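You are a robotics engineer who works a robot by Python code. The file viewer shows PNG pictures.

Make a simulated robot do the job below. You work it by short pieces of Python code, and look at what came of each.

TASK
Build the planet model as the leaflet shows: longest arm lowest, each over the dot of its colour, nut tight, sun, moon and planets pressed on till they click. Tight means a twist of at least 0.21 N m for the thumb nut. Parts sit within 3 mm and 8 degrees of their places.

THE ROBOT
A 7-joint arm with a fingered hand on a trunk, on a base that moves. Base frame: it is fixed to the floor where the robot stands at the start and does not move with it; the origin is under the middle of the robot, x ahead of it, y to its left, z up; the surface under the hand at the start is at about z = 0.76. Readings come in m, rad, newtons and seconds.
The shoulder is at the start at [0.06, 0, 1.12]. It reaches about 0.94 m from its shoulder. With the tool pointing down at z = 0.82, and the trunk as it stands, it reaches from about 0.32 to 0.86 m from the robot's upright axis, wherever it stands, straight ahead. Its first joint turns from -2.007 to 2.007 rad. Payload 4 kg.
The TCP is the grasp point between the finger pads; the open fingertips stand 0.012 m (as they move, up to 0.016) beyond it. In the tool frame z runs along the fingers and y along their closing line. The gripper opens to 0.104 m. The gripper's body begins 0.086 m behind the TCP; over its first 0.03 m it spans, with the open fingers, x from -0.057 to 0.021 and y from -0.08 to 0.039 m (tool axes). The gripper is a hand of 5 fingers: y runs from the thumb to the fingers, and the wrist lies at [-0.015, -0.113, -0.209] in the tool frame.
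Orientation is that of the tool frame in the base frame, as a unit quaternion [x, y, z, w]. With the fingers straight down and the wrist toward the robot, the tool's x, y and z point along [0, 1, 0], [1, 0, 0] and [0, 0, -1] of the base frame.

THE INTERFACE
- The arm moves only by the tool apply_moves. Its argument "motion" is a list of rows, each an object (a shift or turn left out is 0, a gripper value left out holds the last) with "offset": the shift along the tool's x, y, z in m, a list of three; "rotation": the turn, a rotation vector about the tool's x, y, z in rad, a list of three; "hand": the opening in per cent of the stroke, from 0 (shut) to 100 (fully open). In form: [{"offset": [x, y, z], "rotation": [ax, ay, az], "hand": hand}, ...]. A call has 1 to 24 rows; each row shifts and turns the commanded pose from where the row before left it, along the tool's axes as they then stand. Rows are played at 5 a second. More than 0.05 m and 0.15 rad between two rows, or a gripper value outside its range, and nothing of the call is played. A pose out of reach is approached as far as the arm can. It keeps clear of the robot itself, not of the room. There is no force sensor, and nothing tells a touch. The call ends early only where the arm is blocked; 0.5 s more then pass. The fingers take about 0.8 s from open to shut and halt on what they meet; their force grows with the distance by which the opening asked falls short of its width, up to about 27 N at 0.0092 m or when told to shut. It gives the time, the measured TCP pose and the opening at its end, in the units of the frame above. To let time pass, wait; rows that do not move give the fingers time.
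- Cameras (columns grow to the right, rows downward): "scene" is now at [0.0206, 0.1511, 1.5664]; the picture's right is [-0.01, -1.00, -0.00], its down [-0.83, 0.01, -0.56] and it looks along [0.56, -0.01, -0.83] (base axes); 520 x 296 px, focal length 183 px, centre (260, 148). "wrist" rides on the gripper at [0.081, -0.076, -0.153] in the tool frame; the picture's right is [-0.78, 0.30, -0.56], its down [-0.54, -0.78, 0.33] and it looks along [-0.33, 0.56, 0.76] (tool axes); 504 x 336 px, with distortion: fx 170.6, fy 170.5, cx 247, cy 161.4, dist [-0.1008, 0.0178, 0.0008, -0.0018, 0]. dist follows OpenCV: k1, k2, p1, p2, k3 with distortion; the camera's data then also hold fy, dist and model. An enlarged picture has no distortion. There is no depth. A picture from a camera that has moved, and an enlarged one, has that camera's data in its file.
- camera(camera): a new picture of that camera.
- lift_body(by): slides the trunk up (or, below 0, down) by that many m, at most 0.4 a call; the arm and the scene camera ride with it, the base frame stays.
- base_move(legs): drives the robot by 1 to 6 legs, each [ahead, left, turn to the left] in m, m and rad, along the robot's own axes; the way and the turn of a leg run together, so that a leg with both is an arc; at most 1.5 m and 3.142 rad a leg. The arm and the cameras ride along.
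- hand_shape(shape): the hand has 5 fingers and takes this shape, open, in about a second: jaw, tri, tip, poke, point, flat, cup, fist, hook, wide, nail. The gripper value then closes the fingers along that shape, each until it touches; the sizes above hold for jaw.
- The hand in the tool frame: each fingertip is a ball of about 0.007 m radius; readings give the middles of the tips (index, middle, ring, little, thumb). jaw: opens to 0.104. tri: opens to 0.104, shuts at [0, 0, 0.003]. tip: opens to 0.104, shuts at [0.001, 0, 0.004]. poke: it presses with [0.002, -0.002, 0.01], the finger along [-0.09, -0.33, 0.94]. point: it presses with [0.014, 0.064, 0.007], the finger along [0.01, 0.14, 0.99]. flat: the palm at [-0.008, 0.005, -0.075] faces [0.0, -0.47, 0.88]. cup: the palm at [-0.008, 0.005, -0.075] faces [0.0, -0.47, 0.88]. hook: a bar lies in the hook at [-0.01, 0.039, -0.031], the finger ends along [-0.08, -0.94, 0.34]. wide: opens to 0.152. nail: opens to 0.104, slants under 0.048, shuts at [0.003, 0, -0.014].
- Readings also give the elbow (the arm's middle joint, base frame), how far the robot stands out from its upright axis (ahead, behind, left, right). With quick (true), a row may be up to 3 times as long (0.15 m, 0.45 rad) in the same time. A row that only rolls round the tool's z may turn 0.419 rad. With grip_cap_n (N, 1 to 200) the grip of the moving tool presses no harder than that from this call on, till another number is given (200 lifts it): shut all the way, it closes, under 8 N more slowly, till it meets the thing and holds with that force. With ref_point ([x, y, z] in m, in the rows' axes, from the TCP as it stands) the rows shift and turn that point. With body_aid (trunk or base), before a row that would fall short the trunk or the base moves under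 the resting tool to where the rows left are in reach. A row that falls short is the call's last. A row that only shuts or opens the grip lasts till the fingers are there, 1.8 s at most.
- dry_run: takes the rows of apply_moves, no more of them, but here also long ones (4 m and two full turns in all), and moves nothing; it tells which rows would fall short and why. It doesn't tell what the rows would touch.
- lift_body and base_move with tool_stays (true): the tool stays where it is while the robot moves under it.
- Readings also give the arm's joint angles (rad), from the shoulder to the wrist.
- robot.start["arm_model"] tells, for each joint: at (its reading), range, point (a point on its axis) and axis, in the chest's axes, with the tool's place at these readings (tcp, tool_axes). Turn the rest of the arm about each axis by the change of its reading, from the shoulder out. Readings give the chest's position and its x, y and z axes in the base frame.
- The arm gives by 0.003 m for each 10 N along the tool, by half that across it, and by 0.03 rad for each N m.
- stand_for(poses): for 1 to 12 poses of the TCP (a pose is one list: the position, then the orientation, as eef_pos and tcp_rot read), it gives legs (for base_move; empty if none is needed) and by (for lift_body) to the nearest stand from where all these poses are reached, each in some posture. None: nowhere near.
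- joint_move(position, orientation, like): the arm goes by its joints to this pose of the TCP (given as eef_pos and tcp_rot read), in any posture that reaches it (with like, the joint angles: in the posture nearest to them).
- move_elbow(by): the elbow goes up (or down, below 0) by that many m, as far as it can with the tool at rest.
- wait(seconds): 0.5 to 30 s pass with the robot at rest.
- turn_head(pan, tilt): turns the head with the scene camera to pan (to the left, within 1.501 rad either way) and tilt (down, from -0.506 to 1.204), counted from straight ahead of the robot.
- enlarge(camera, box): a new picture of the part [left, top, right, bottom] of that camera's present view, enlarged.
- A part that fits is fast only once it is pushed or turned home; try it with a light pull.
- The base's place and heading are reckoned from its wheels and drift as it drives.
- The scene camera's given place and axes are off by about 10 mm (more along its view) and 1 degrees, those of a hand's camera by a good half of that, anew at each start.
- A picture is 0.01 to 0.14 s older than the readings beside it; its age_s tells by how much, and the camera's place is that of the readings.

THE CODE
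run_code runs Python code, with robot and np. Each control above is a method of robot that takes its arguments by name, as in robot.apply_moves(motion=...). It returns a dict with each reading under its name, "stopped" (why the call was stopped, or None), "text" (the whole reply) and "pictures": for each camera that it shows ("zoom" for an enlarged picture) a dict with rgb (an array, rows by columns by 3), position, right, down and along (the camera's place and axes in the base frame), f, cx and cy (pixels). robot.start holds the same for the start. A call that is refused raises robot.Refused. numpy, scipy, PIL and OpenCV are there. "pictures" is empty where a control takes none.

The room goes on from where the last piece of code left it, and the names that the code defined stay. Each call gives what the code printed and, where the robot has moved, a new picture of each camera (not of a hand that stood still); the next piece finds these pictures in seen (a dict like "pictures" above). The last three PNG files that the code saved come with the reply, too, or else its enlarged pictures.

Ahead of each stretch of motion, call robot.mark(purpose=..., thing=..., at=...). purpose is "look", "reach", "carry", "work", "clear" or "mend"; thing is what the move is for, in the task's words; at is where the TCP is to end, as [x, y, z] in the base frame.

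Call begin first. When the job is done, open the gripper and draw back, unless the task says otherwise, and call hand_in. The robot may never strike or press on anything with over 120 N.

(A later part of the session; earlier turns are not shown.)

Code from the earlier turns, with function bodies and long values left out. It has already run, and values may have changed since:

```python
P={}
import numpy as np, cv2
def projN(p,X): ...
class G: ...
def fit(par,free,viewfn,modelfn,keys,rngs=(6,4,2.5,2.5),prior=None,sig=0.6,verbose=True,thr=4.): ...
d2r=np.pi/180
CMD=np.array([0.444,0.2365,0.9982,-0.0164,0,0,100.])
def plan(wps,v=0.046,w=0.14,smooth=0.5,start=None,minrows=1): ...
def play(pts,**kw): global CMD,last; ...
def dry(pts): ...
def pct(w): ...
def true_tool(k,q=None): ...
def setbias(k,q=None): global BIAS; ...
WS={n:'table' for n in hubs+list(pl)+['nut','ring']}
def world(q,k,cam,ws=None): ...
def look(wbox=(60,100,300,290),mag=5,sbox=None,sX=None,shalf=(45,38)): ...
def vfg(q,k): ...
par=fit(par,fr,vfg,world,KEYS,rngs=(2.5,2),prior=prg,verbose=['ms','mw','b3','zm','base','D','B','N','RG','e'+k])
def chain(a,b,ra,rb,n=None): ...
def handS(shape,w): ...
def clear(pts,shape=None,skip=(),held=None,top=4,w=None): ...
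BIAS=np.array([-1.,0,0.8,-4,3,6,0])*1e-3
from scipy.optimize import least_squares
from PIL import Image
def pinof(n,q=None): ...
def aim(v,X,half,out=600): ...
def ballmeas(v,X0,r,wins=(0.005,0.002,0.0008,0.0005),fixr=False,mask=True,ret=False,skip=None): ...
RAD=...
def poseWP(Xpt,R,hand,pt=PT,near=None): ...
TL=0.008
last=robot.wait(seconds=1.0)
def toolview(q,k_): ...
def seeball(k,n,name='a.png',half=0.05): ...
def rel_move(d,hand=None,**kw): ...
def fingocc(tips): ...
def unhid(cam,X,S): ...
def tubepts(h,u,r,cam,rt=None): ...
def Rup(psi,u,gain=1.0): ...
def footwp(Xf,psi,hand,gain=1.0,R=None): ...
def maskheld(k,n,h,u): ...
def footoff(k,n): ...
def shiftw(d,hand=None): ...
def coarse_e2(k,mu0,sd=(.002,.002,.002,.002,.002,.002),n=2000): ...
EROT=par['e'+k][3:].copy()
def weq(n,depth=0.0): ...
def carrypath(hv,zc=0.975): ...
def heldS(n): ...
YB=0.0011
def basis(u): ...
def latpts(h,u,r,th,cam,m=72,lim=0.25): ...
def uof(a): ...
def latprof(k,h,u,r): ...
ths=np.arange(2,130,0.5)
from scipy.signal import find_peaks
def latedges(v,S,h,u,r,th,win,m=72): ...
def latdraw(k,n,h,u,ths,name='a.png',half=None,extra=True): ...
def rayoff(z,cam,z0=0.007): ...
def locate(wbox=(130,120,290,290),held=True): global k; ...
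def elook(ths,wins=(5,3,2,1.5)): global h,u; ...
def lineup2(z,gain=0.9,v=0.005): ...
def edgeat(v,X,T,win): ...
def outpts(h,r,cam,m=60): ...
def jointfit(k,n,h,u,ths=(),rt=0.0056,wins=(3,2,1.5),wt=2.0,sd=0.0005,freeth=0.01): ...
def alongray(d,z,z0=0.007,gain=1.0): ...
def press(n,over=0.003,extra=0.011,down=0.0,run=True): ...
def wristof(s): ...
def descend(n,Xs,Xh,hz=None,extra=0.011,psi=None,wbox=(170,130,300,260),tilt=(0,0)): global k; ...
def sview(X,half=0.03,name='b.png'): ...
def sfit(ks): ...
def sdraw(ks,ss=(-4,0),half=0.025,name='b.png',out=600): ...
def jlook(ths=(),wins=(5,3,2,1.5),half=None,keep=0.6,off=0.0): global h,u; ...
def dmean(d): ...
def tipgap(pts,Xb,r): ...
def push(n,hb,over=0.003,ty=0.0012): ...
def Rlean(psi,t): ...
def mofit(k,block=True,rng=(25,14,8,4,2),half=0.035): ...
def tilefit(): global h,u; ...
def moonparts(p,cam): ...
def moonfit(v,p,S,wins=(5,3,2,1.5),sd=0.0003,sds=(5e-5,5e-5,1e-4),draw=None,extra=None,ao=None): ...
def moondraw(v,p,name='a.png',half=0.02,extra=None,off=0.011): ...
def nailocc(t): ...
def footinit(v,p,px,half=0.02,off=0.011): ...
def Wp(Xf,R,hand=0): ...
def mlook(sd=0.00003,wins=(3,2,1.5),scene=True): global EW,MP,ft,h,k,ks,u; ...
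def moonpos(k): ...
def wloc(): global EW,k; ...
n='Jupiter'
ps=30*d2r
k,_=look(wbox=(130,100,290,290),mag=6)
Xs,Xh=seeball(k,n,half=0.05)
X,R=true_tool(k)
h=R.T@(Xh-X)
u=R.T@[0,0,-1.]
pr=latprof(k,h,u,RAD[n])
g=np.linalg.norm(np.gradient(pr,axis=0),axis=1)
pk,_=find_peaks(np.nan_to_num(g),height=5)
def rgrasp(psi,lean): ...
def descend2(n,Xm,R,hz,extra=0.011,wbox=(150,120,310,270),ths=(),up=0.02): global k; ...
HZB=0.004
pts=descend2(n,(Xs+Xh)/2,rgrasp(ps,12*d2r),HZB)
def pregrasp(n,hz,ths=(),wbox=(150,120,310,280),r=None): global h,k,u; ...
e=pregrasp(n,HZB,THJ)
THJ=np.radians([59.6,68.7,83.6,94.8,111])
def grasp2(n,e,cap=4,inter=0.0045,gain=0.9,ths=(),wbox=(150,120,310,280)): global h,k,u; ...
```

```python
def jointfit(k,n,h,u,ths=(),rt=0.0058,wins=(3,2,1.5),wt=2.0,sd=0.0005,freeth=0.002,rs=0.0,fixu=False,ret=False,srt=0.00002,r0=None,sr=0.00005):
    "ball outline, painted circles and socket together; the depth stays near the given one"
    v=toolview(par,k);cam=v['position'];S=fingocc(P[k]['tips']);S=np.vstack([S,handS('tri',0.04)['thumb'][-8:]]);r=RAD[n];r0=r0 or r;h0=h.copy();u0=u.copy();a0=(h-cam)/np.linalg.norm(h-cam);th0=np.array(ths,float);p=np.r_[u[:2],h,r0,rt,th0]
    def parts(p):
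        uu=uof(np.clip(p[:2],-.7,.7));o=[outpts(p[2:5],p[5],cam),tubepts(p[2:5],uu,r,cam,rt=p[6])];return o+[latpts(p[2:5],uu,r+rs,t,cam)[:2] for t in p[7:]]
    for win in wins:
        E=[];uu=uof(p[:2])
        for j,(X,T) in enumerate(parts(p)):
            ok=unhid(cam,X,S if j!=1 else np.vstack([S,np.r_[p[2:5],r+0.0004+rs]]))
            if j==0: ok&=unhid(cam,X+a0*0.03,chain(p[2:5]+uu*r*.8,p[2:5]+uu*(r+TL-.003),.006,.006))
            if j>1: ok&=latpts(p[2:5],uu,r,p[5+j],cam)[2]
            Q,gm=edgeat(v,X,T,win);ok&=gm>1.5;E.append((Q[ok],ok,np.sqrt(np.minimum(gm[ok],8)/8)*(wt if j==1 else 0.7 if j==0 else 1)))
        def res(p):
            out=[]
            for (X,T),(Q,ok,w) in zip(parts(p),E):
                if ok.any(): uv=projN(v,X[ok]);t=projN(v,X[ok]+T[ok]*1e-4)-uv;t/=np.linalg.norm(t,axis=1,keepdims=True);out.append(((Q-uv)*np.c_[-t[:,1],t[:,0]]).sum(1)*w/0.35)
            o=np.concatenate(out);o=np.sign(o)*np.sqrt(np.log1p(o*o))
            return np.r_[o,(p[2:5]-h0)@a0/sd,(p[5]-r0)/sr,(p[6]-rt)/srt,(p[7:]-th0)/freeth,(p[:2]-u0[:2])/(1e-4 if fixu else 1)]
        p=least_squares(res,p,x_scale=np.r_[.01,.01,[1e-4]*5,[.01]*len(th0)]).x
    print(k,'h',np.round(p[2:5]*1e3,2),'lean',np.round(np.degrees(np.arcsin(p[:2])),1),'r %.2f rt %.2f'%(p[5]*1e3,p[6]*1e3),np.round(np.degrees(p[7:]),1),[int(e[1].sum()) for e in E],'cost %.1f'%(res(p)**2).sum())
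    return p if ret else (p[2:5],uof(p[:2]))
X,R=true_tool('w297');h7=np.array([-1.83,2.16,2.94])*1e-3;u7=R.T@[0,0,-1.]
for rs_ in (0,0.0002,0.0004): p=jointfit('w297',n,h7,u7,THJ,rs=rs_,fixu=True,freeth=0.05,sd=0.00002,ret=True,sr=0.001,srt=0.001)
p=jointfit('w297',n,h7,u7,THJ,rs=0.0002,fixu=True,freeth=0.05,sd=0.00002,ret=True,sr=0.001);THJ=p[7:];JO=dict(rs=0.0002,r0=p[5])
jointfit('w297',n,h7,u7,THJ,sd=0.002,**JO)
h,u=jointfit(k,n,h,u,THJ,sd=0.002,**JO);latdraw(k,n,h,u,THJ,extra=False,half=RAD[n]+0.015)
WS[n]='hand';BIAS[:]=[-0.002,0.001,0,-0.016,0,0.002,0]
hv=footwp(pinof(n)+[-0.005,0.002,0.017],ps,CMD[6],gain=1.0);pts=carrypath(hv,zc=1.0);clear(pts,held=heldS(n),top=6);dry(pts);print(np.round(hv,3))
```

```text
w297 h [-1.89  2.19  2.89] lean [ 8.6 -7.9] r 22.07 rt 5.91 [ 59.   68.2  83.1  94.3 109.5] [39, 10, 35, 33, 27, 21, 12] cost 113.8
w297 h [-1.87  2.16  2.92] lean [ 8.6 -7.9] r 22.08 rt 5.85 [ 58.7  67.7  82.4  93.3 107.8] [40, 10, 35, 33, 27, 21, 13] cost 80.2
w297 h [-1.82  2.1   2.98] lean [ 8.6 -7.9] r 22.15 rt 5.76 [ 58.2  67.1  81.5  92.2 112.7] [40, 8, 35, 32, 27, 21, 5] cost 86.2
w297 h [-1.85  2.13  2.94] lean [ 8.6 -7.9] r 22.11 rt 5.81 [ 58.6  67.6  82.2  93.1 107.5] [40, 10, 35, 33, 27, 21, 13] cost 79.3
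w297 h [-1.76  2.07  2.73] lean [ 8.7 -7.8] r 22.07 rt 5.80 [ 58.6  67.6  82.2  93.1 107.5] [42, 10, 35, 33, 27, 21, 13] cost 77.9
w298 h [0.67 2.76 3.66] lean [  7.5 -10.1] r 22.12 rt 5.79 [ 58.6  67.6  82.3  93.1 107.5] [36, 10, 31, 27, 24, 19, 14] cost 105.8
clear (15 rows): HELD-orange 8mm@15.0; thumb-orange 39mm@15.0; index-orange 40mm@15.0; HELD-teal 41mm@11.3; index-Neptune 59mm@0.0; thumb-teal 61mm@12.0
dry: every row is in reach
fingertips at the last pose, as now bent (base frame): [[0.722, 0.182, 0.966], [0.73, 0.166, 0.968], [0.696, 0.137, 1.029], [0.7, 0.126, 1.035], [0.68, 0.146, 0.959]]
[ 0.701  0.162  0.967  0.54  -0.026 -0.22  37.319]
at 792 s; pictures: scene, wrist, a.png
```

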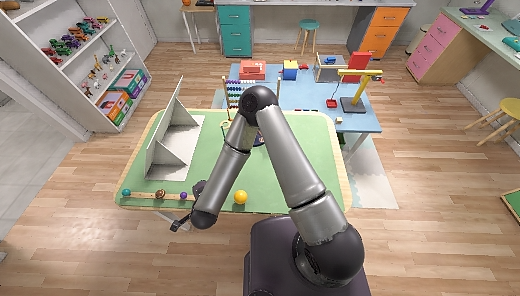

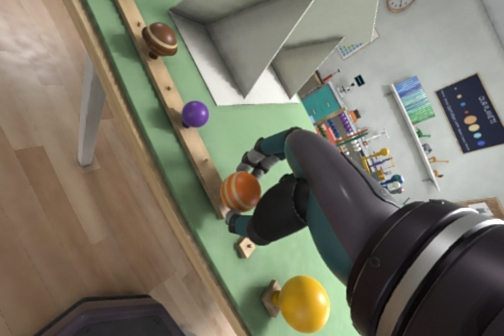

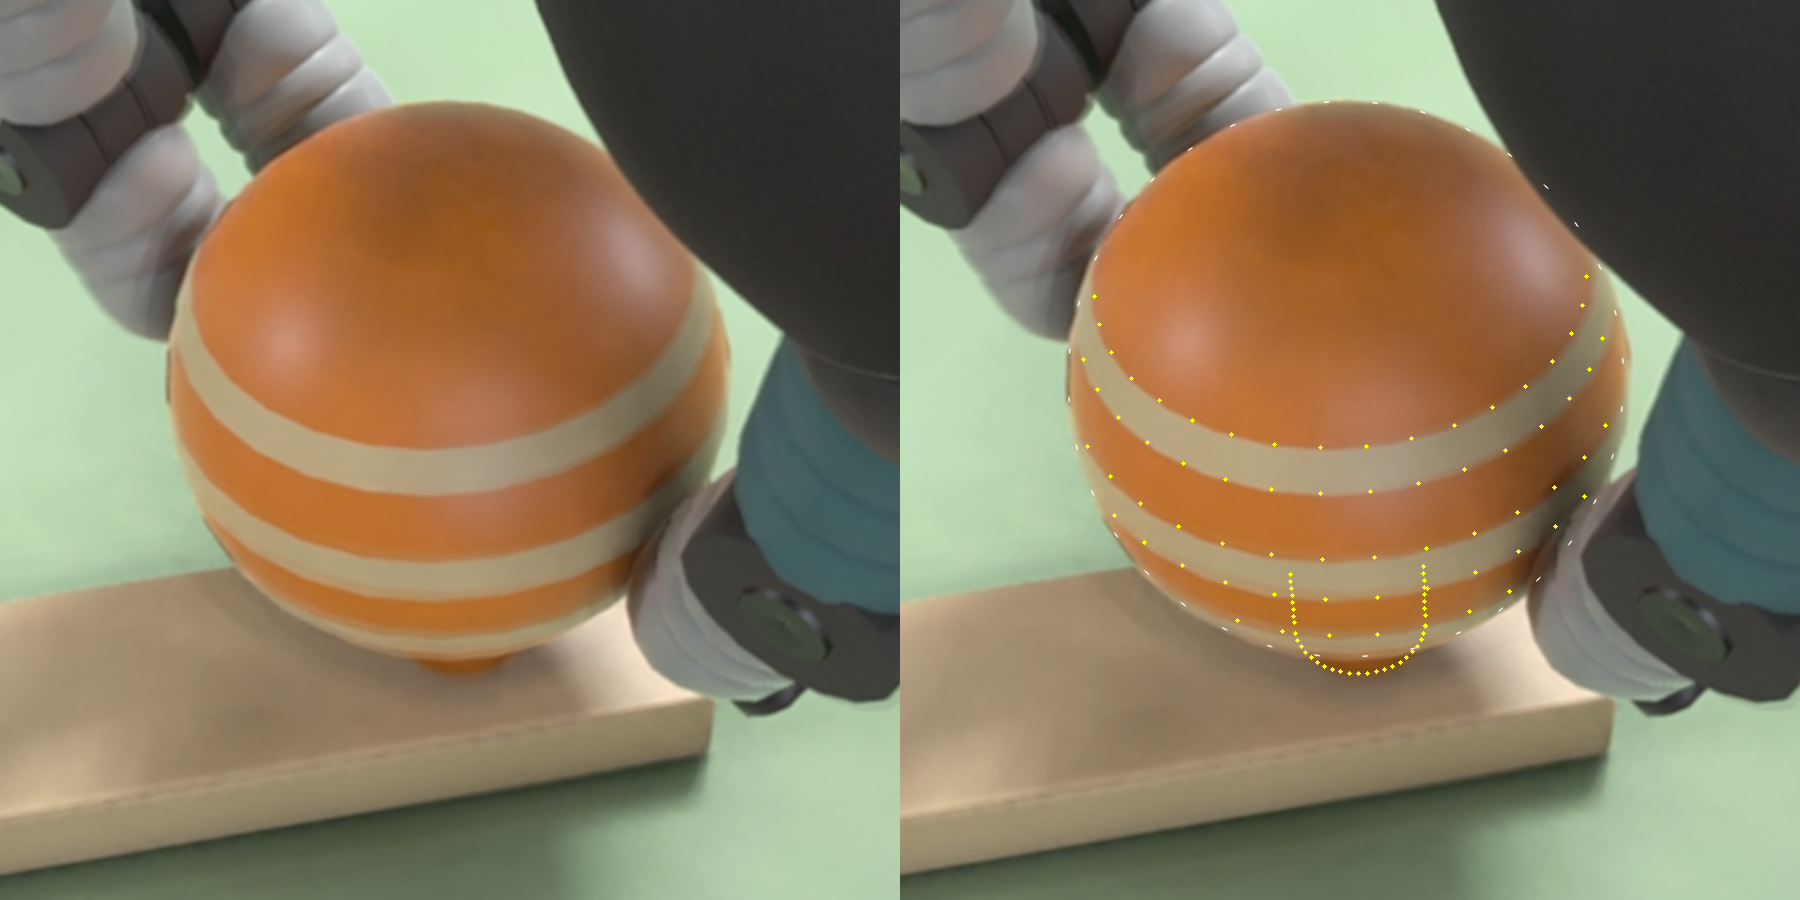

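```python
def carrypath(hv,zc=0.975):
    a=CMD.copy();a[2]+=0.02;lift=np.vstack([CMD,shiftw([0,0,0.003]),shiftw([0,0,0.008]),shiftw([0,0,0.015])]);a2=a.copy();a2[2]=0.895;a2[0]-=0.008 if CMD[1]>0.36 else 0
    b=(CMD+hv)/2;b[:3]=[0.35,min(0.23,CMD[1]),0.95];b[6]=CMD[6];c_=hv.copy();c_[2]=max(zc,hv[2]+0.02);d=hv[:2]-b[:2];c_[:2]-=0.02*d/np.linalg.norm(d)
    m=(b+c_)/2;m[2]=c_[2];m[3:]=c_[3:];w_=[a2]+([np.r_[0.305,0.34,0.92,(0.7*a2+0.3*b)[3:]]] if CMD[1]>0.42 else [])+[b,m,c_,hv]
    p=plan(w_,start=lift[-1],smooth=0.55);return np.vstack([lift,p[1:-1],0.3*p[-2]+0.7*p[-1],p[-1]])
pts=carrypath(hv,zc=0.995);clear(pts,held=heldS(n),top=4)
robot.mark(purpose='carry',thing='Jupiter',at=[float(x) for x in pinof(n)+[0,0,RAD[n]+TL]])
play(pts)
WB=(110,110,320,330);EW=np.r_[0,0,0,EROT]
def blook(ths=(),opt={},wins=(8,5,3,2,1.5),sd=0.0003,half=None):
    global h,u,k,EW
    k,_=look(wbox=WB,mag=6);maskheld(k,n,h,u);par['e'+k]=EW.copy();par['e'+k]=coarse_e2(k,EW);e0=np.r_[0,0,0,EROT]
    par.update(fit(par,{'e'+k:0.02},vfg,world,[k],rngs=(8,5,3,2),verbose=False,prior=lambda q:(q['e'+k]-e0)/np.array([.003]*3+[.005]*3),thr=3));setbias(k);EW=par['e'+k].copy()
    vt=toolview(par,k);a,d,ni=ballmeas(vt,h,RAD[n],wins=(0.004,0.0012,0.0006,0.0005),mask=False);w=h-vt['position'];side=np.linalg.norm(w-a*(w@a));h0=h.copy()
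    print('e',np.round(EW*1e3,1),'by size',np.round((vt['position']+a*d)*1e3,2),ni)
    if side>0.0006: h=vt['position']+a*(w@a);sd=0.002
    h,u=jointfit(k,n,h,u,ths,wins=wins,sd=sd,**opt);print('moved in the grip',np.round((h-h0)*1e3,2));d=footoff(k,n);cam=vfg(par,k)['position'];print('off the ray',np.round((d[:2]-rayoff(d[2],cam))*1e3,2));latdraw(k,n,h,u,ths,half=half or RAD[n]+0.016);return d
d=blook(THJ,JO,sd=0.001);BL=[BIAS.copy()]
```

```text
clear (17 rows): HELD-orange 8mm@17.0; HELD-teal 36mm@12.7; thumb-orange 39mm@17.0; index-orange 40mm@17.0
t 796.4 rows 17 meas-cmd mm [ 2.3 -0.6 -0.2] mrad [-10.  -2.   3.] w 0.039 q [0.122, 1.115, 1.047, 1.353, -1.745, 0.637, 0.909] ["joints allow a turn about the tool's z of: [1.92, -1.571]"] 
BIAS mm [-0.1  1.3 -0.8] mrad [-21.6  -7.3   4.8]
e [ -2.   -4.7  -0.7 -10.4   2.8   8.6] by size [1.37 2.2  3.  ] 82
w299 h [1.02 2.42 3.37] lean [ 7.8 -9.4] r 22.11 rt 5.80 [ 58.6  67.6  82.3  93.1 107.5] [32, 6, 36, 33, 27, 20, 14] cost 73.4
moved in the grip [ 0.35 -0.34 -0.29]
foot - pin mm [-3.49  2.52 16.39] lean deg [0.3 0.2]
off the ray [3.94 0.61]
at 796 s; pictures: scene, wrist, a.png
```

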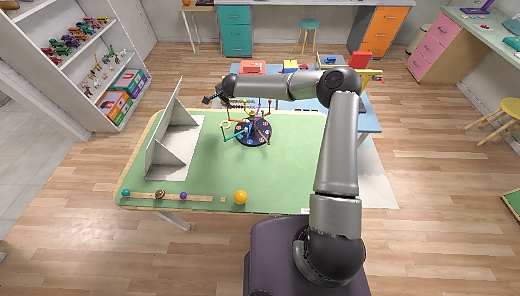

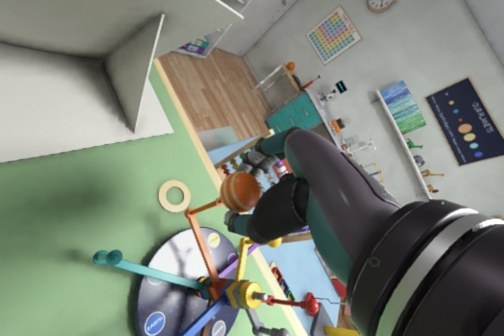

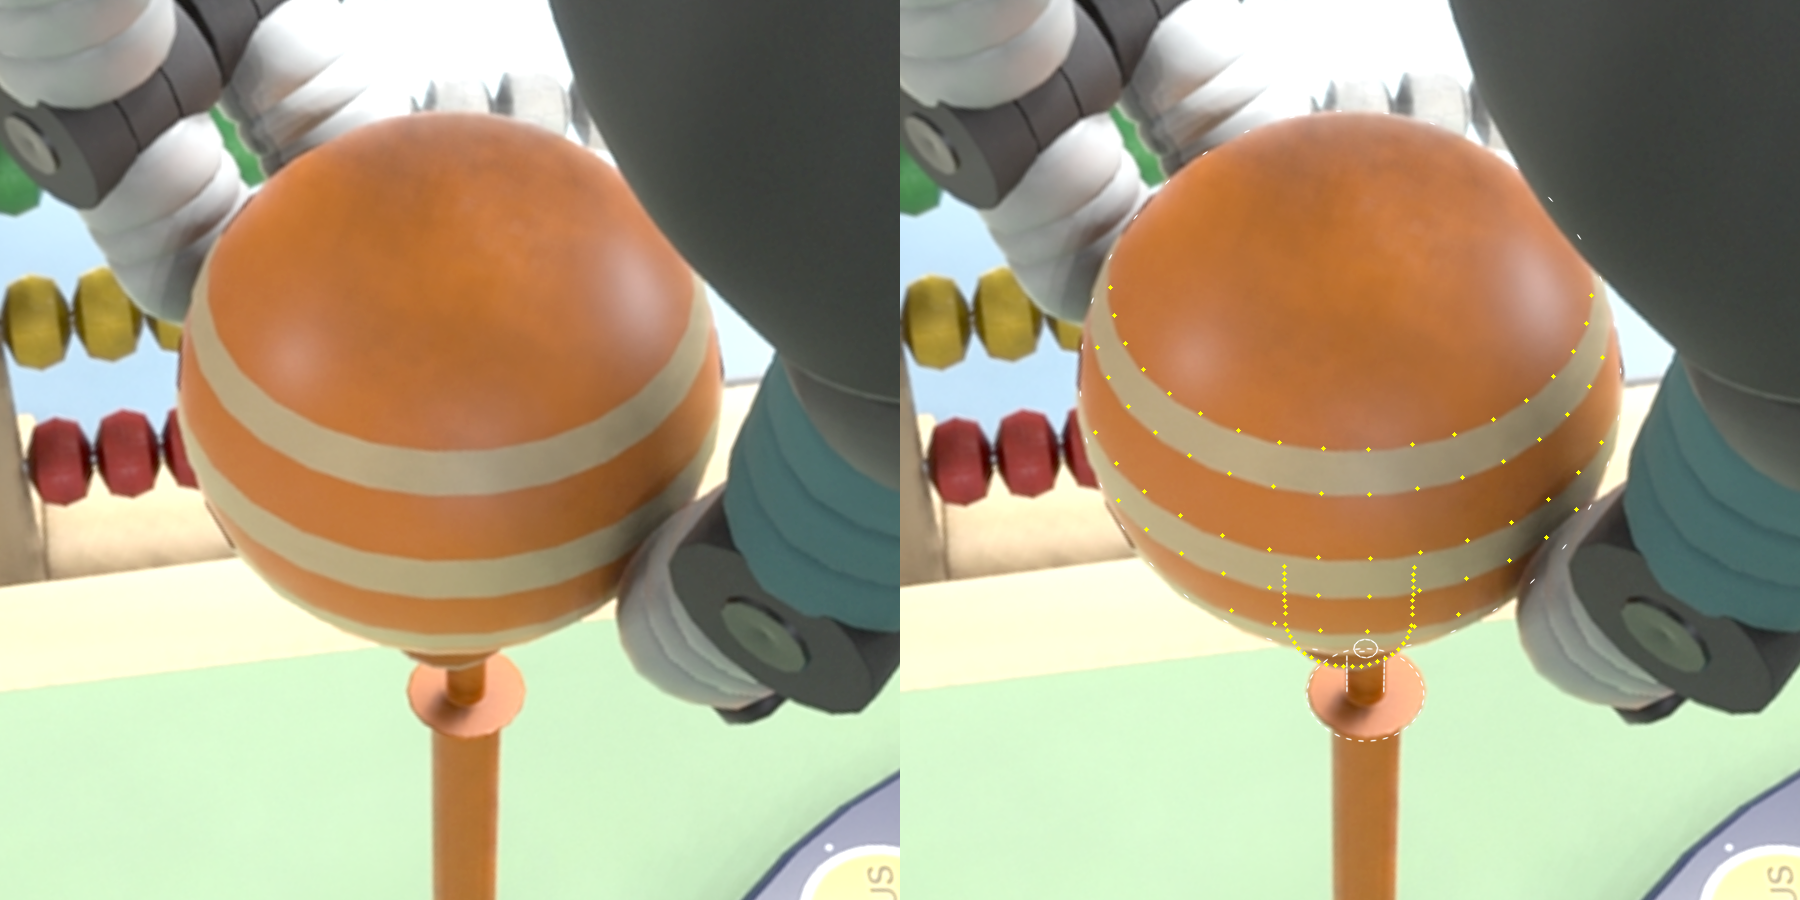

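```python
def toray(d,z):
    cam=vfg(par,k)['position'];t=np.r_[rayoff(z,cam),z]-d
    play(np.vstack([CMD,shiftw(t*[0.7,0.7,0.45]),shiftw(t*[0.9,0.9,0.85]),shiftw(t)]))
toray(d,0.0087)
d=blook(THJ,JO,wins=(3,2,1.5));BL.append(BIAS.copy())
```

```text
t 797.7 rows 3 meas-cmd mm [ 1.5 -1.  -2. ] mrad [-10.  -2.   3.] w 0.0375 q [0.124, 1.126, 1.037, 1.351, -1.761, 0.623, 0.92] ["joints allow a turn about the tool's z of: [1.92, -1.571]"] 
BIAS mm [-0.   0.4 -0.6] mrad [-21.3  -6.6   4. ]
e [-0.9 -3.8 -1.7 -9.4  4.4  7.5] by size [1.08 2.17 3.38] 85
w300 h [0.72 2.44 4.03] lean [ 7.2 -9.9] r 22.06 rt 5.81 [ 58.7  67.7  82.3  93.1 107.4] [41, 8, 36, 32, 28, 20, 14] cost 91.2
moved in the grip [-0.3   0.02  0.66]
foot - pin mm [-0.98 -1.17  8.33] lean deg [ 0.2 -0.5]
off the ray [ 0.11 -1.43]
at 798 s; pictures: scene, wrist, a.png
```

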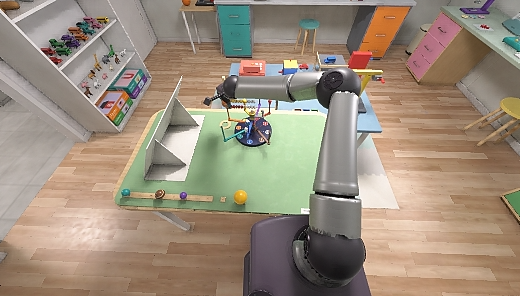

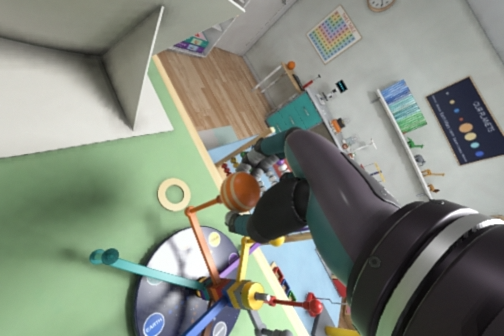

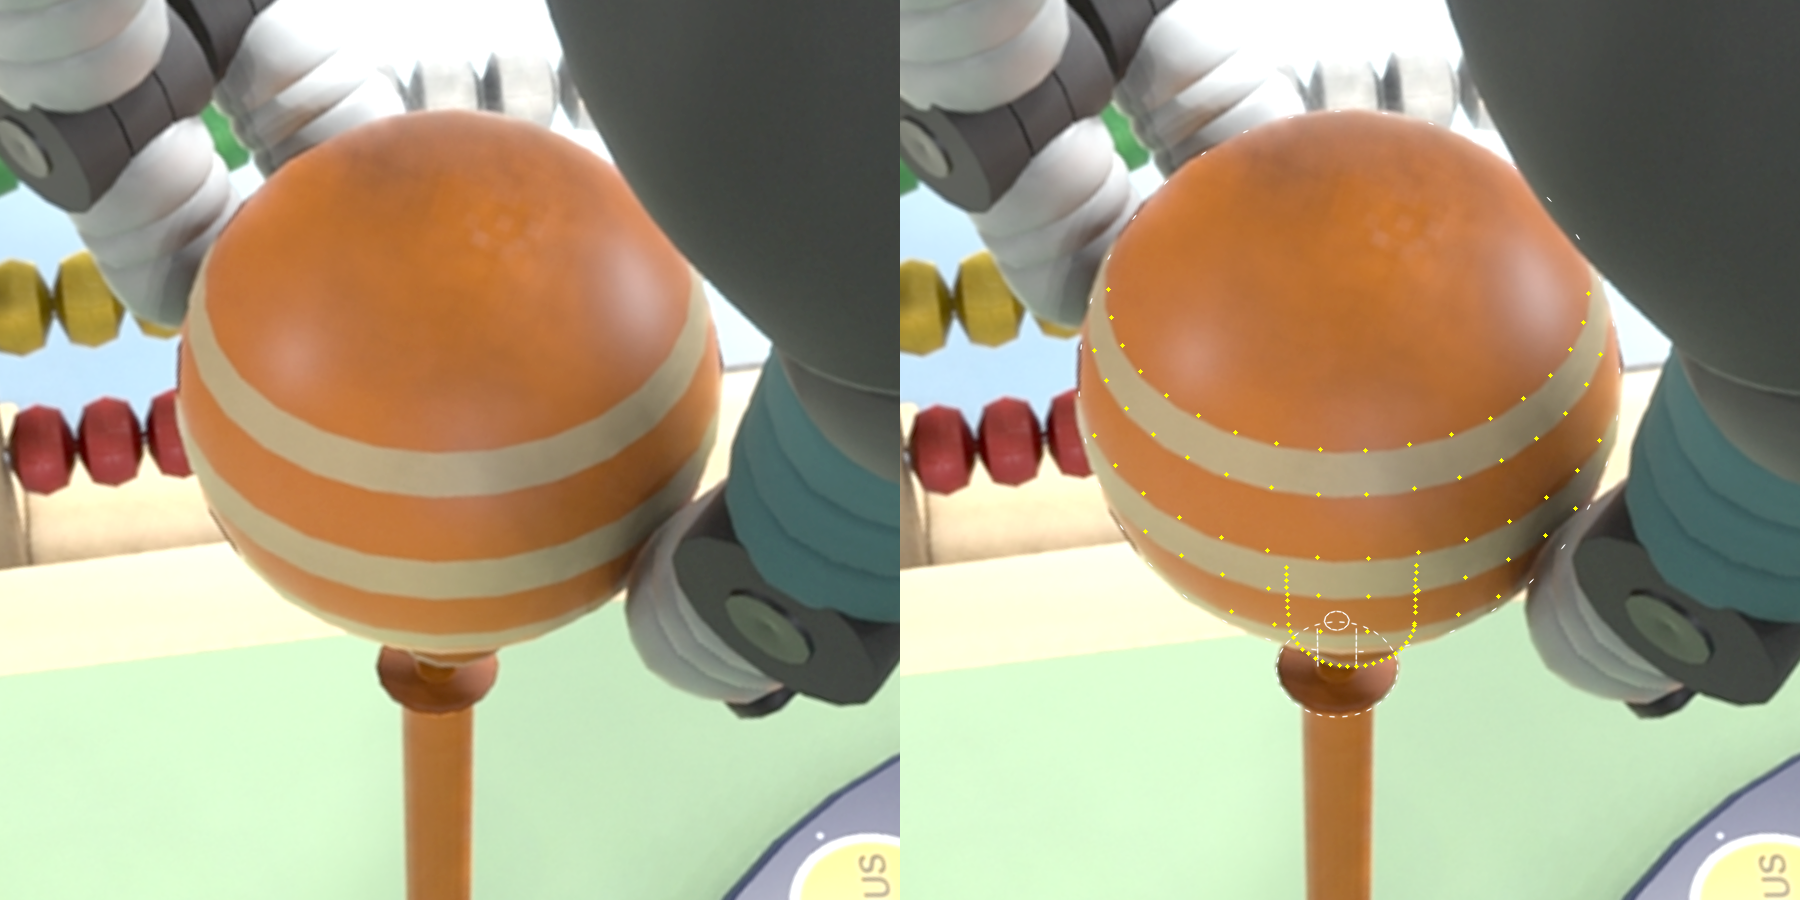

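```python
dm=dmean(d);s1=shiftw([-0.0001,0.00105,0.0002],CMD[6]-pct(0.004));print(dm,CMD[6],s1[6])
play(np.vstack([CMD,s1,s1]),grip_cap_n=4)
d=blook(THJ,JO,wins=(4,3,2,1.5));BL.append(BIAS.copy())
```

```text
[-0.001  -0.0007  0.0083] 37.3194391793621 33.47328533320825
t 798.5 rows 2 meas-cmd mm [ 2.6 -1.2 -1.2] mrad [-10.  -2.   3.] w 0.0396 q [0.122, 1.126, 1.035, 1.353, -1.763, 0.623, 0.923] ["joints allow a turn about the tool's z of: [1.92, -1.571]"] 
BIAS mm [-0.7  0.3 -0.9] mrad [-21.1  -6.5   3.9]
e [ -1.8  -3.7  -0.4 -10.1   3.7   8.2] by size [1.19 2.36 2.39] 82
w301 h [0.78 2.75 3.17] lean [  6.8 -10.6] r 22.09 rt 5.81 [ 58.7  67.7  82.3  93.1 107.4] [43, 10, 36, 33, 27, 21, 14] cost 112.5
moved in the grip [ 0.06  0.31 -0.86]
foot - pin mm [-1.91 -0.41  9.12] lean deg [-0.2 -1.2]
off the ray [-0.18 -0.83]
at 799 s; pictures: scene, wrist, a.png
```

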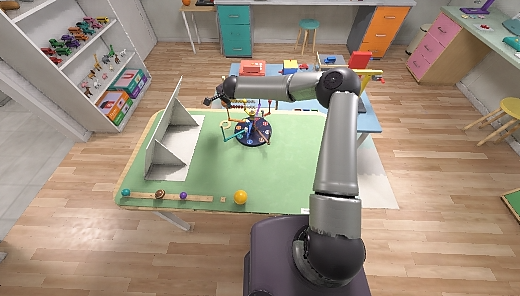

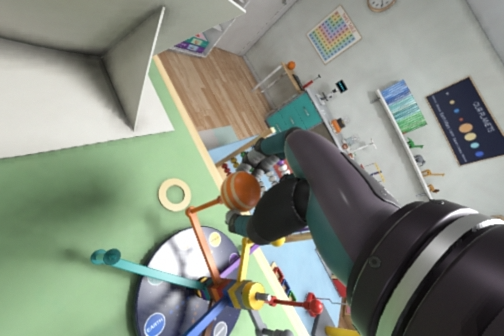

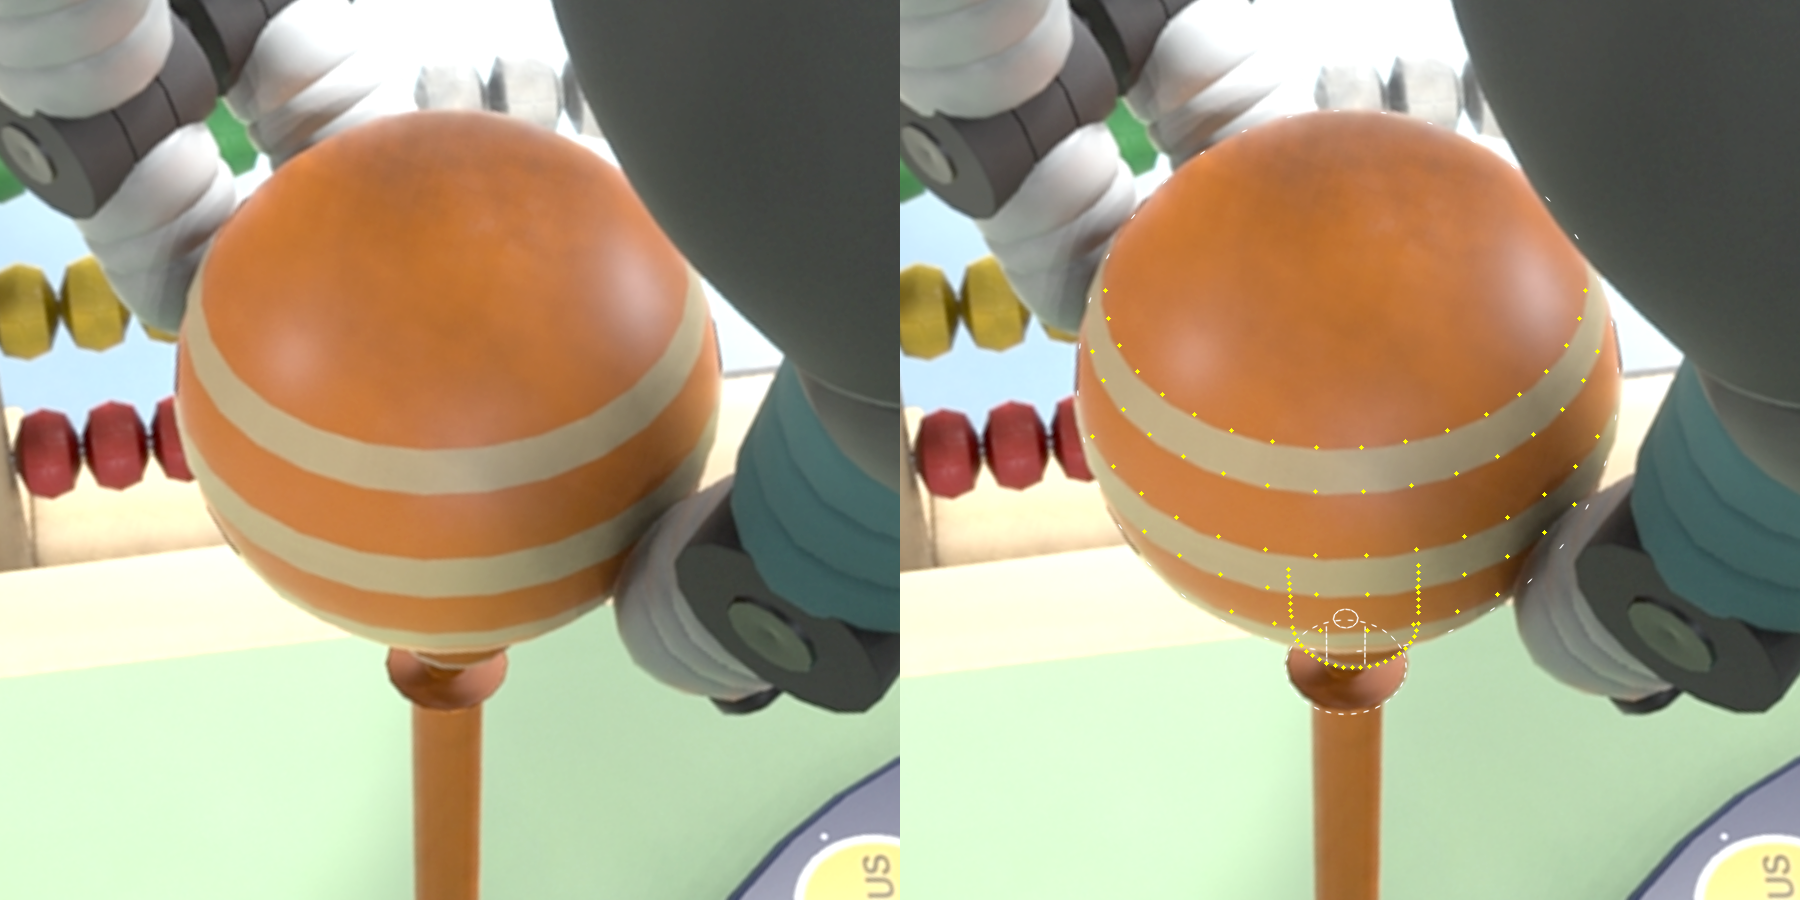

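```python
def enter(d,z,side=0.45):
    cam=vfg(par,k)['position'];z1=min(d[2]-0.0002,0.0082);tg=[np.r_[rayoff(z1,cam),z1],np.r_[0,0,0.007],np.r_[side*rayoff(z,cam),z]]
    play(np.vstack([CMD]+[shiftw(t-d) for t in tg]))
enter(d+[0.0001,0.00015,0],0.0057)
d=blook(THJ,JO,wins=(5,3,2,1.5));BL.append(BIAS.copy())
```

```text
t 799.4 rows 3 meas-cmd mm [ 2.4 -1.9 -1.3] mrad [-10.  -2.   3.] w 0.0396 q [0.117, 1.133, 1.03, 1.344, -1.765, 0.62, 0.922] ["joints allow a turn about the tool's z of: [1.92, -1.571]"] 
BIAS mm [-1.   0.5 -0.7] mrad [-20.9  -5.9   4.4]
e [-0.5 -4.2 -1.6 -9.5  2.2  7.8] by size [1.15 2.41 2.38] 87
w302 h [0.71 2.74 3.18] lean [  6.4 -10.9] r 22.12 rt 5.81 [ 58.7  67.7  82.3  93.1 107.4] [42, 8, 36, 33, 27, 21, 14] cost 93.8
moved in the grip [-0.07 -0.01  0.01]
foot - pin mm [ 0.09 -0.25  5.86] lean deg [-0.3 -1.6]
off the ray [-0.85 -0.02]
at 799 s; pictures: scene, wrist, a.png
```

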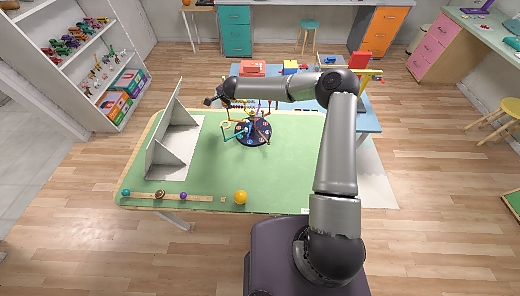

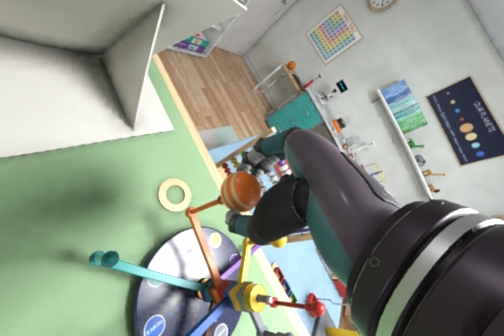

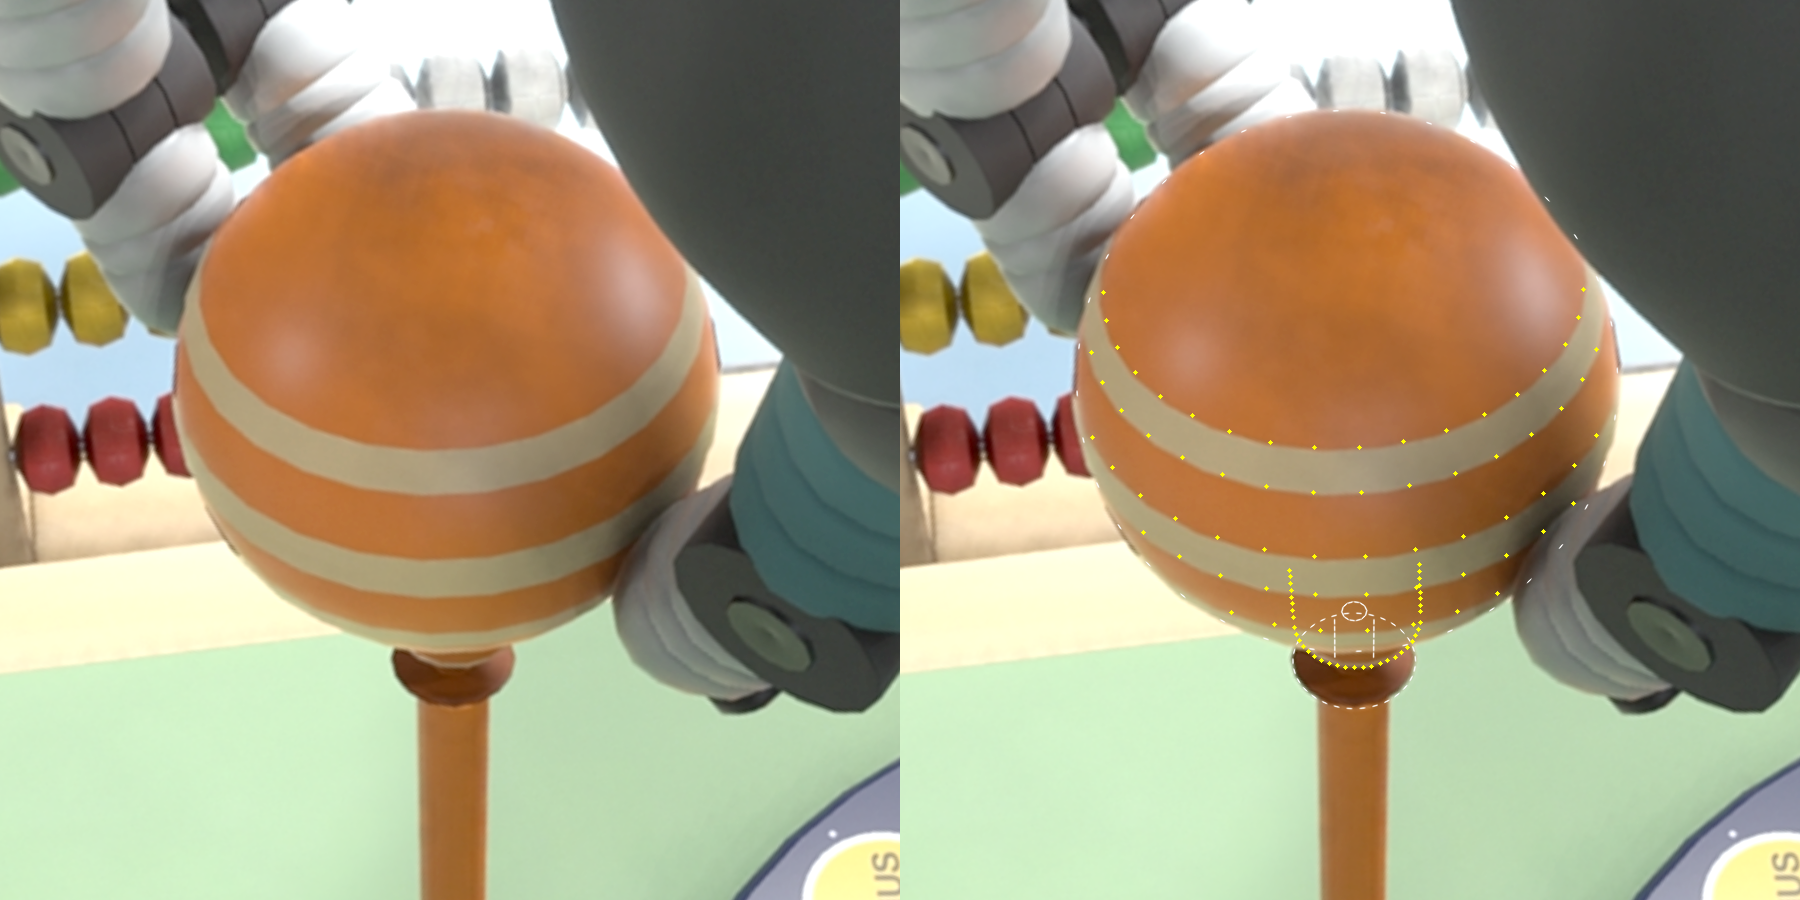

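```python
play(np.vstack([CMD,shiftw([0,-0.0001,-0.0014]),shiftw([0,-0.0002,-0.003])]))
d=blook(THJ,JO,wins=(5,3,2,1.5));BL.append(BIAS.copy())
```

```text
t 800.2 rows 2 meas-cmd mm [ 1.8 -1.5 -1.9] mrad [-10.  -2.   3.] w 0.0396 q [0.115, 1.136, 1.025, 1.342, -1.773, 0.616, 0.93] ["joints allow a turn about the tool's z of: [1.92, -1.571]"] 
BIAS mm [-0.6  0.7 -1.1] mrad [-21.6  -6.4   4.6]
e [ -1.9  -4.    0.8 -10.3   1.7   9.5] by size [1.17 2.36 2.4 ] 82
w303 h [0.71 2.7  3.24] lean [  6.6 -11. ] r 22.11 rt 5.81 [ 58.7  67.7  82.3  93.1 107.4] [44, 12, 36, 33, 27, 19, 14] cost 87.1
moved in the grip [-0.   -0.03  0.05]
foot - pin mm [ 0.33 -0.29  2.44] lean deg [-0.5 -1.5]
off the ray [-3.49  0.67]
at 800 s; pictures: scene, wrist, a.png
```

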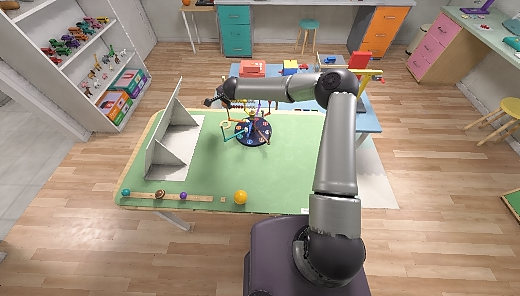

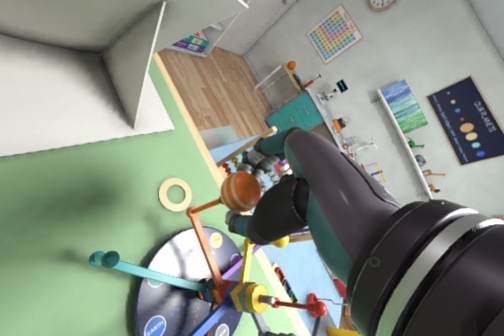

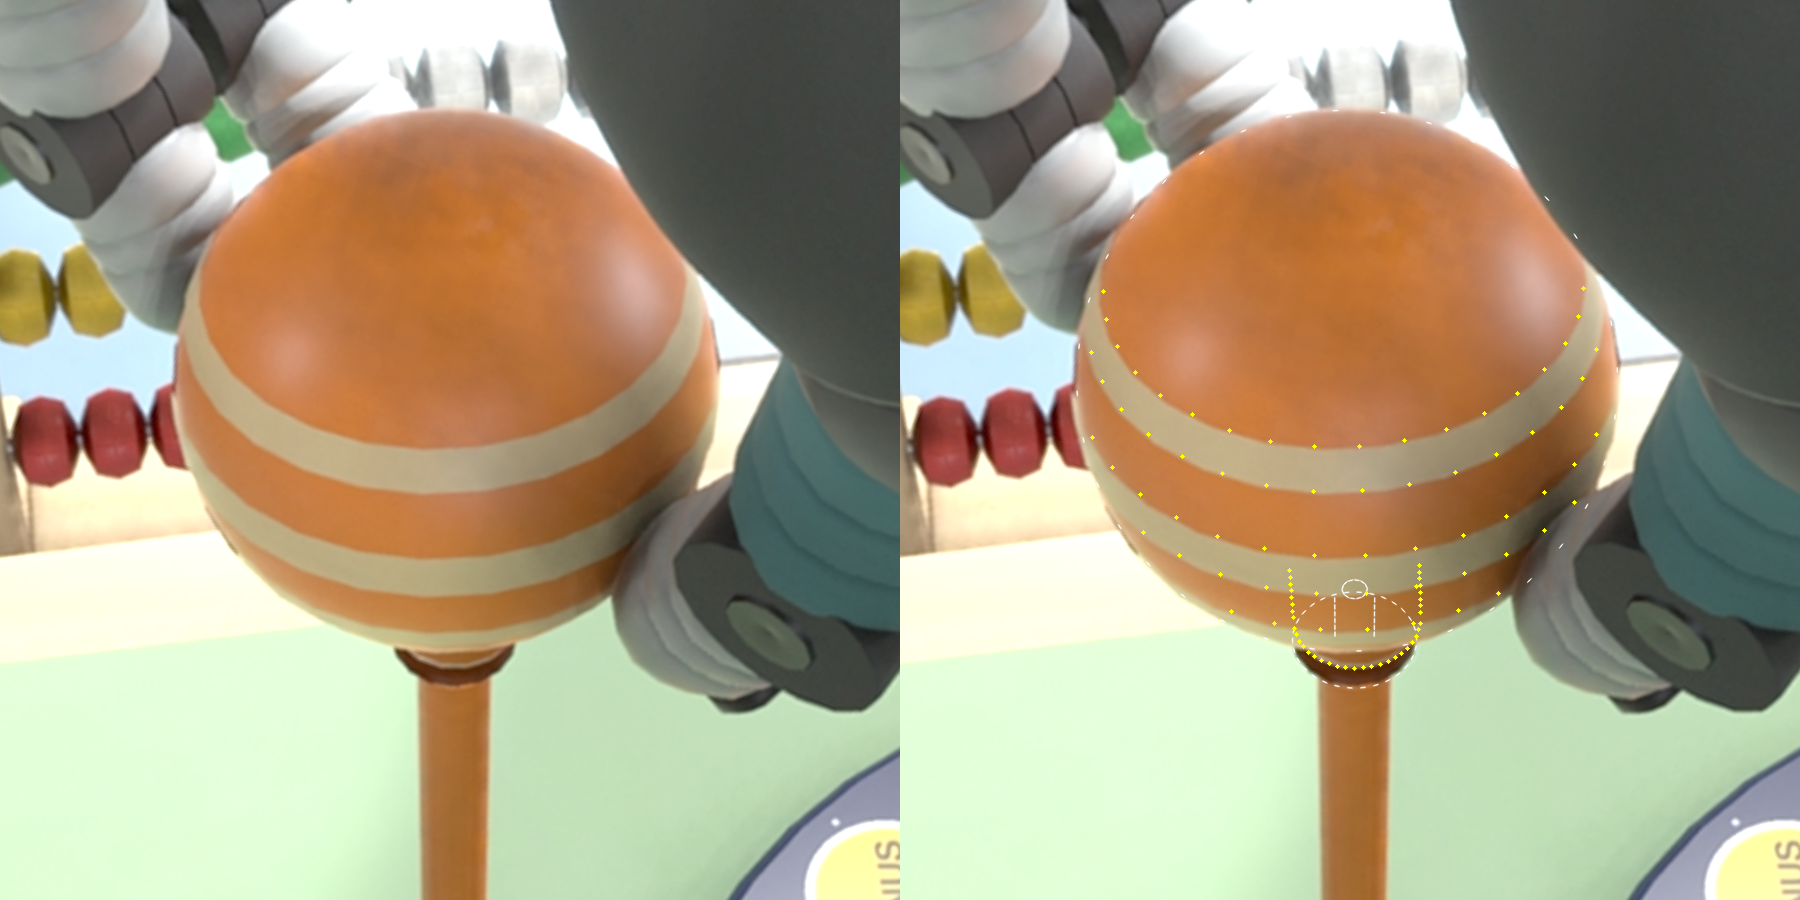

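```python
robot.mark(purpose='work',thing='Jupiter',at=[float(x) for x in CMD[:3]-[0,0,0.0054]])
def pushhome(dz,lat=(0,0),cap=8):
    play(np.vstack([CMD]+[shiftw([lat[0]*min(1,2*f),lat[1]*min(1,2*f),-dz*f]) for f in (0.3,0.6,0.85,1)]),grip_cap_n=cap)
pushhome(0.0054,(-0.0003,-0.0002))
d=blook(THJ,JO,wins=(8,5,3,2,1.5))
```

```text
t 801.3 rows 4 meas-cmd mm [ 1.1 -1.4  1.2] mrad [-10.  -1.  -0.] w 0.0399 q [0.115, 1.14, 1.019, 1.346, -1.785, 0.611, 0.944] ["joints allow a turn about the tool's z of: [1.92, -1.571]"] 
BIAS mm [-0.5  0.4  1.2] mrad [-22.3  -5.9   2.9]
e [-2.1 -3.8 -1.1 -9.9  3.1  8.2] by size [0.87 2.85 1.79] 80
w304 h [0.49 3.13 2.46] lean [  8.  -10.2] r 22.10 rt 5.80 [ 58.7  67.7  82.3  93.1 107.5] [43, 5, 36, 32, 28, 20, 14] cost 86.8
moved in the grip [-0.22  0.43 -0.78]
foot - pin mm [0.52 0.11 0.18] lean deg [-0.4  0.1]
off the ray [-5.34  1.54]
at 801 s; pictures: scene, wrist, a.png
```

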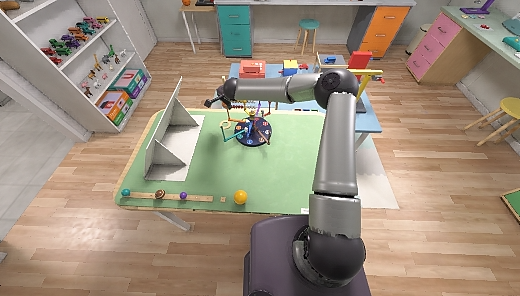

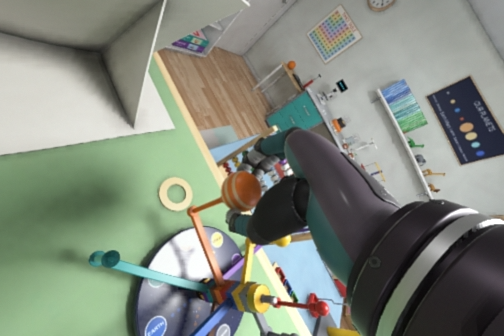

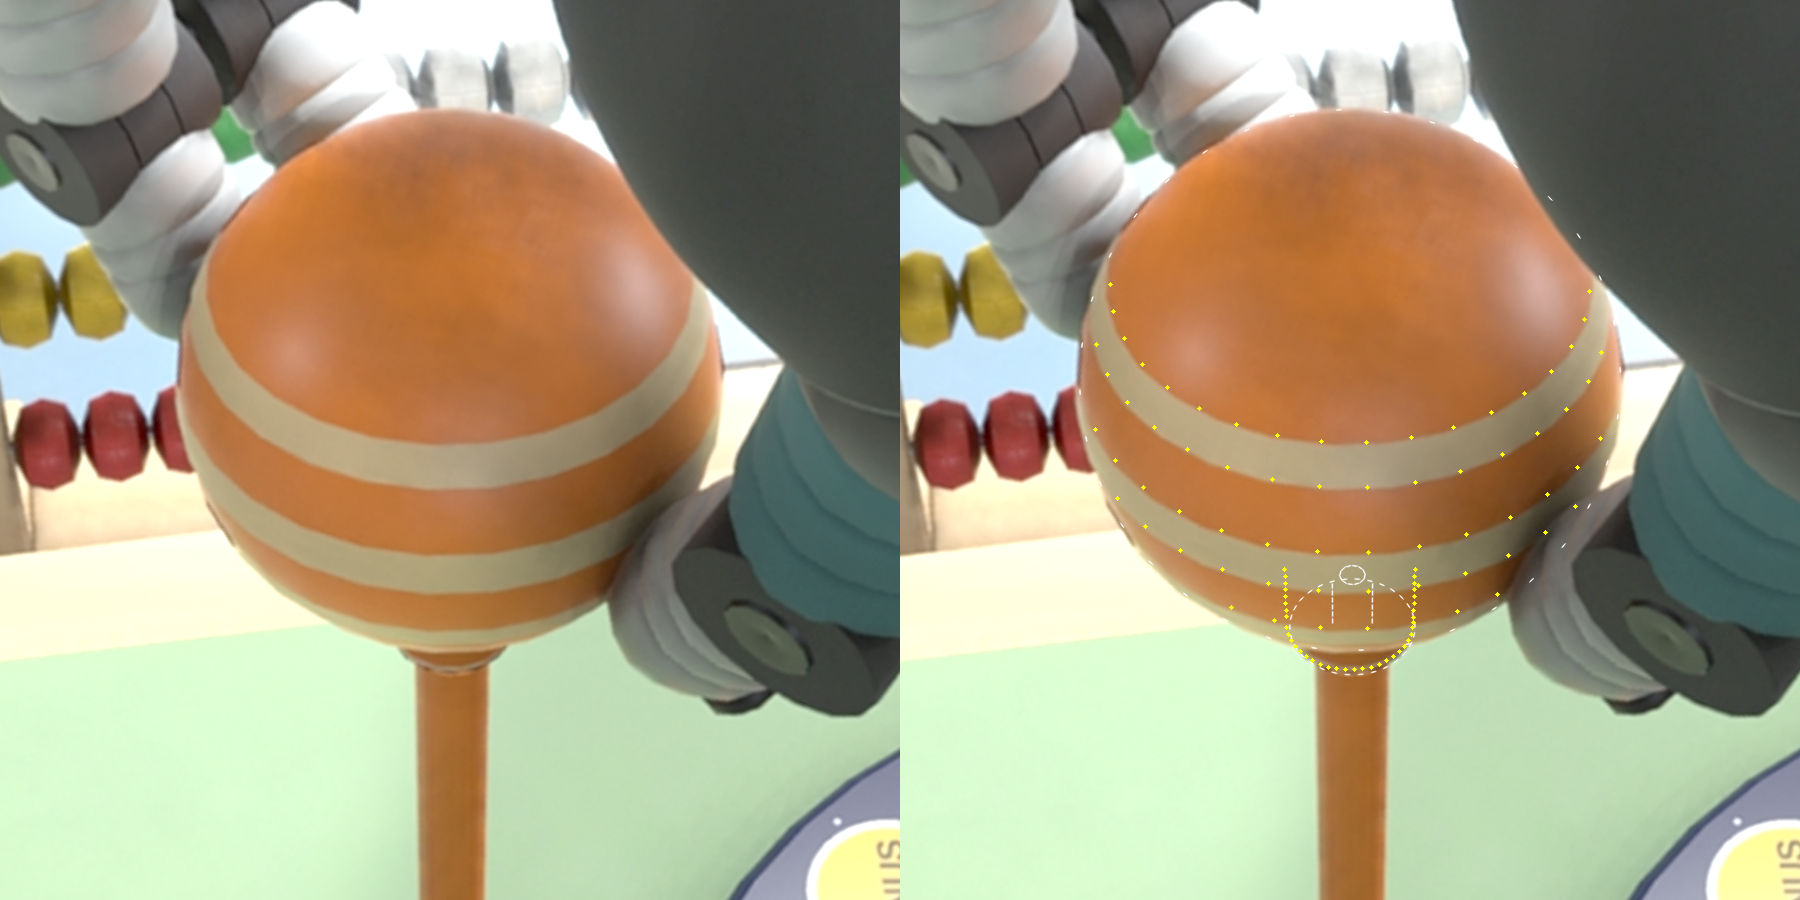

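```python
def joint(kk,half=0.011):
    c=aim(vfg(par,kk),pinof(n),half,600);return np.clip((c['rgb']/255)**0.8*255*1.1,0,255).astype(np.uint8)
k1=k
play(np.vstack([CMD,shiftw([0,0,-0.0008]),shiftw([0,0,-0.0016])]))
d=blook(THJ,JO,wins=(8,5,3,2,1.5))
Image.fromarray(np.hstack([joint('w303'),joint(k1),joint(k)])).save('b.png')
```

```text
t 801.7 rows 2 meas-cmd mm [ 1.7 -2.   2.3] mrad [-10.  -1.  -0.] w 0.0399 q [0.115, 1.14, 1.018, 1.347, -1.791, 0.609, 0.949] ["joints allow a turn about the tool's z of: [1.92, -1.571]"] 
BIAS mm [-0.7  0.2  2.3] mrad [-23.1  -4.6   2.4]
e [ -1.2  -3.8  -1.3 -11.    3.2   8.6] by size [0.84 2.88 1.57] 81
w305 h [0.44 3.2  2.09] lean [ 7.8 -9.8] r 22.12 rt 5.79 [ 58.6  67.6  82.3  93.1 107.5] [38, 12, 35, 32, 28, 20, 14] cost 96.7
moved in the grip [-0.04  0.07 -0.37]
foot - pin mm [ 0.56 -0.02 -0.  ] lean deg [0.1 0.2]
off the ray [-5.5   1.45]
at 802 s; pictures: scene, wrist, a.png, b.png
```

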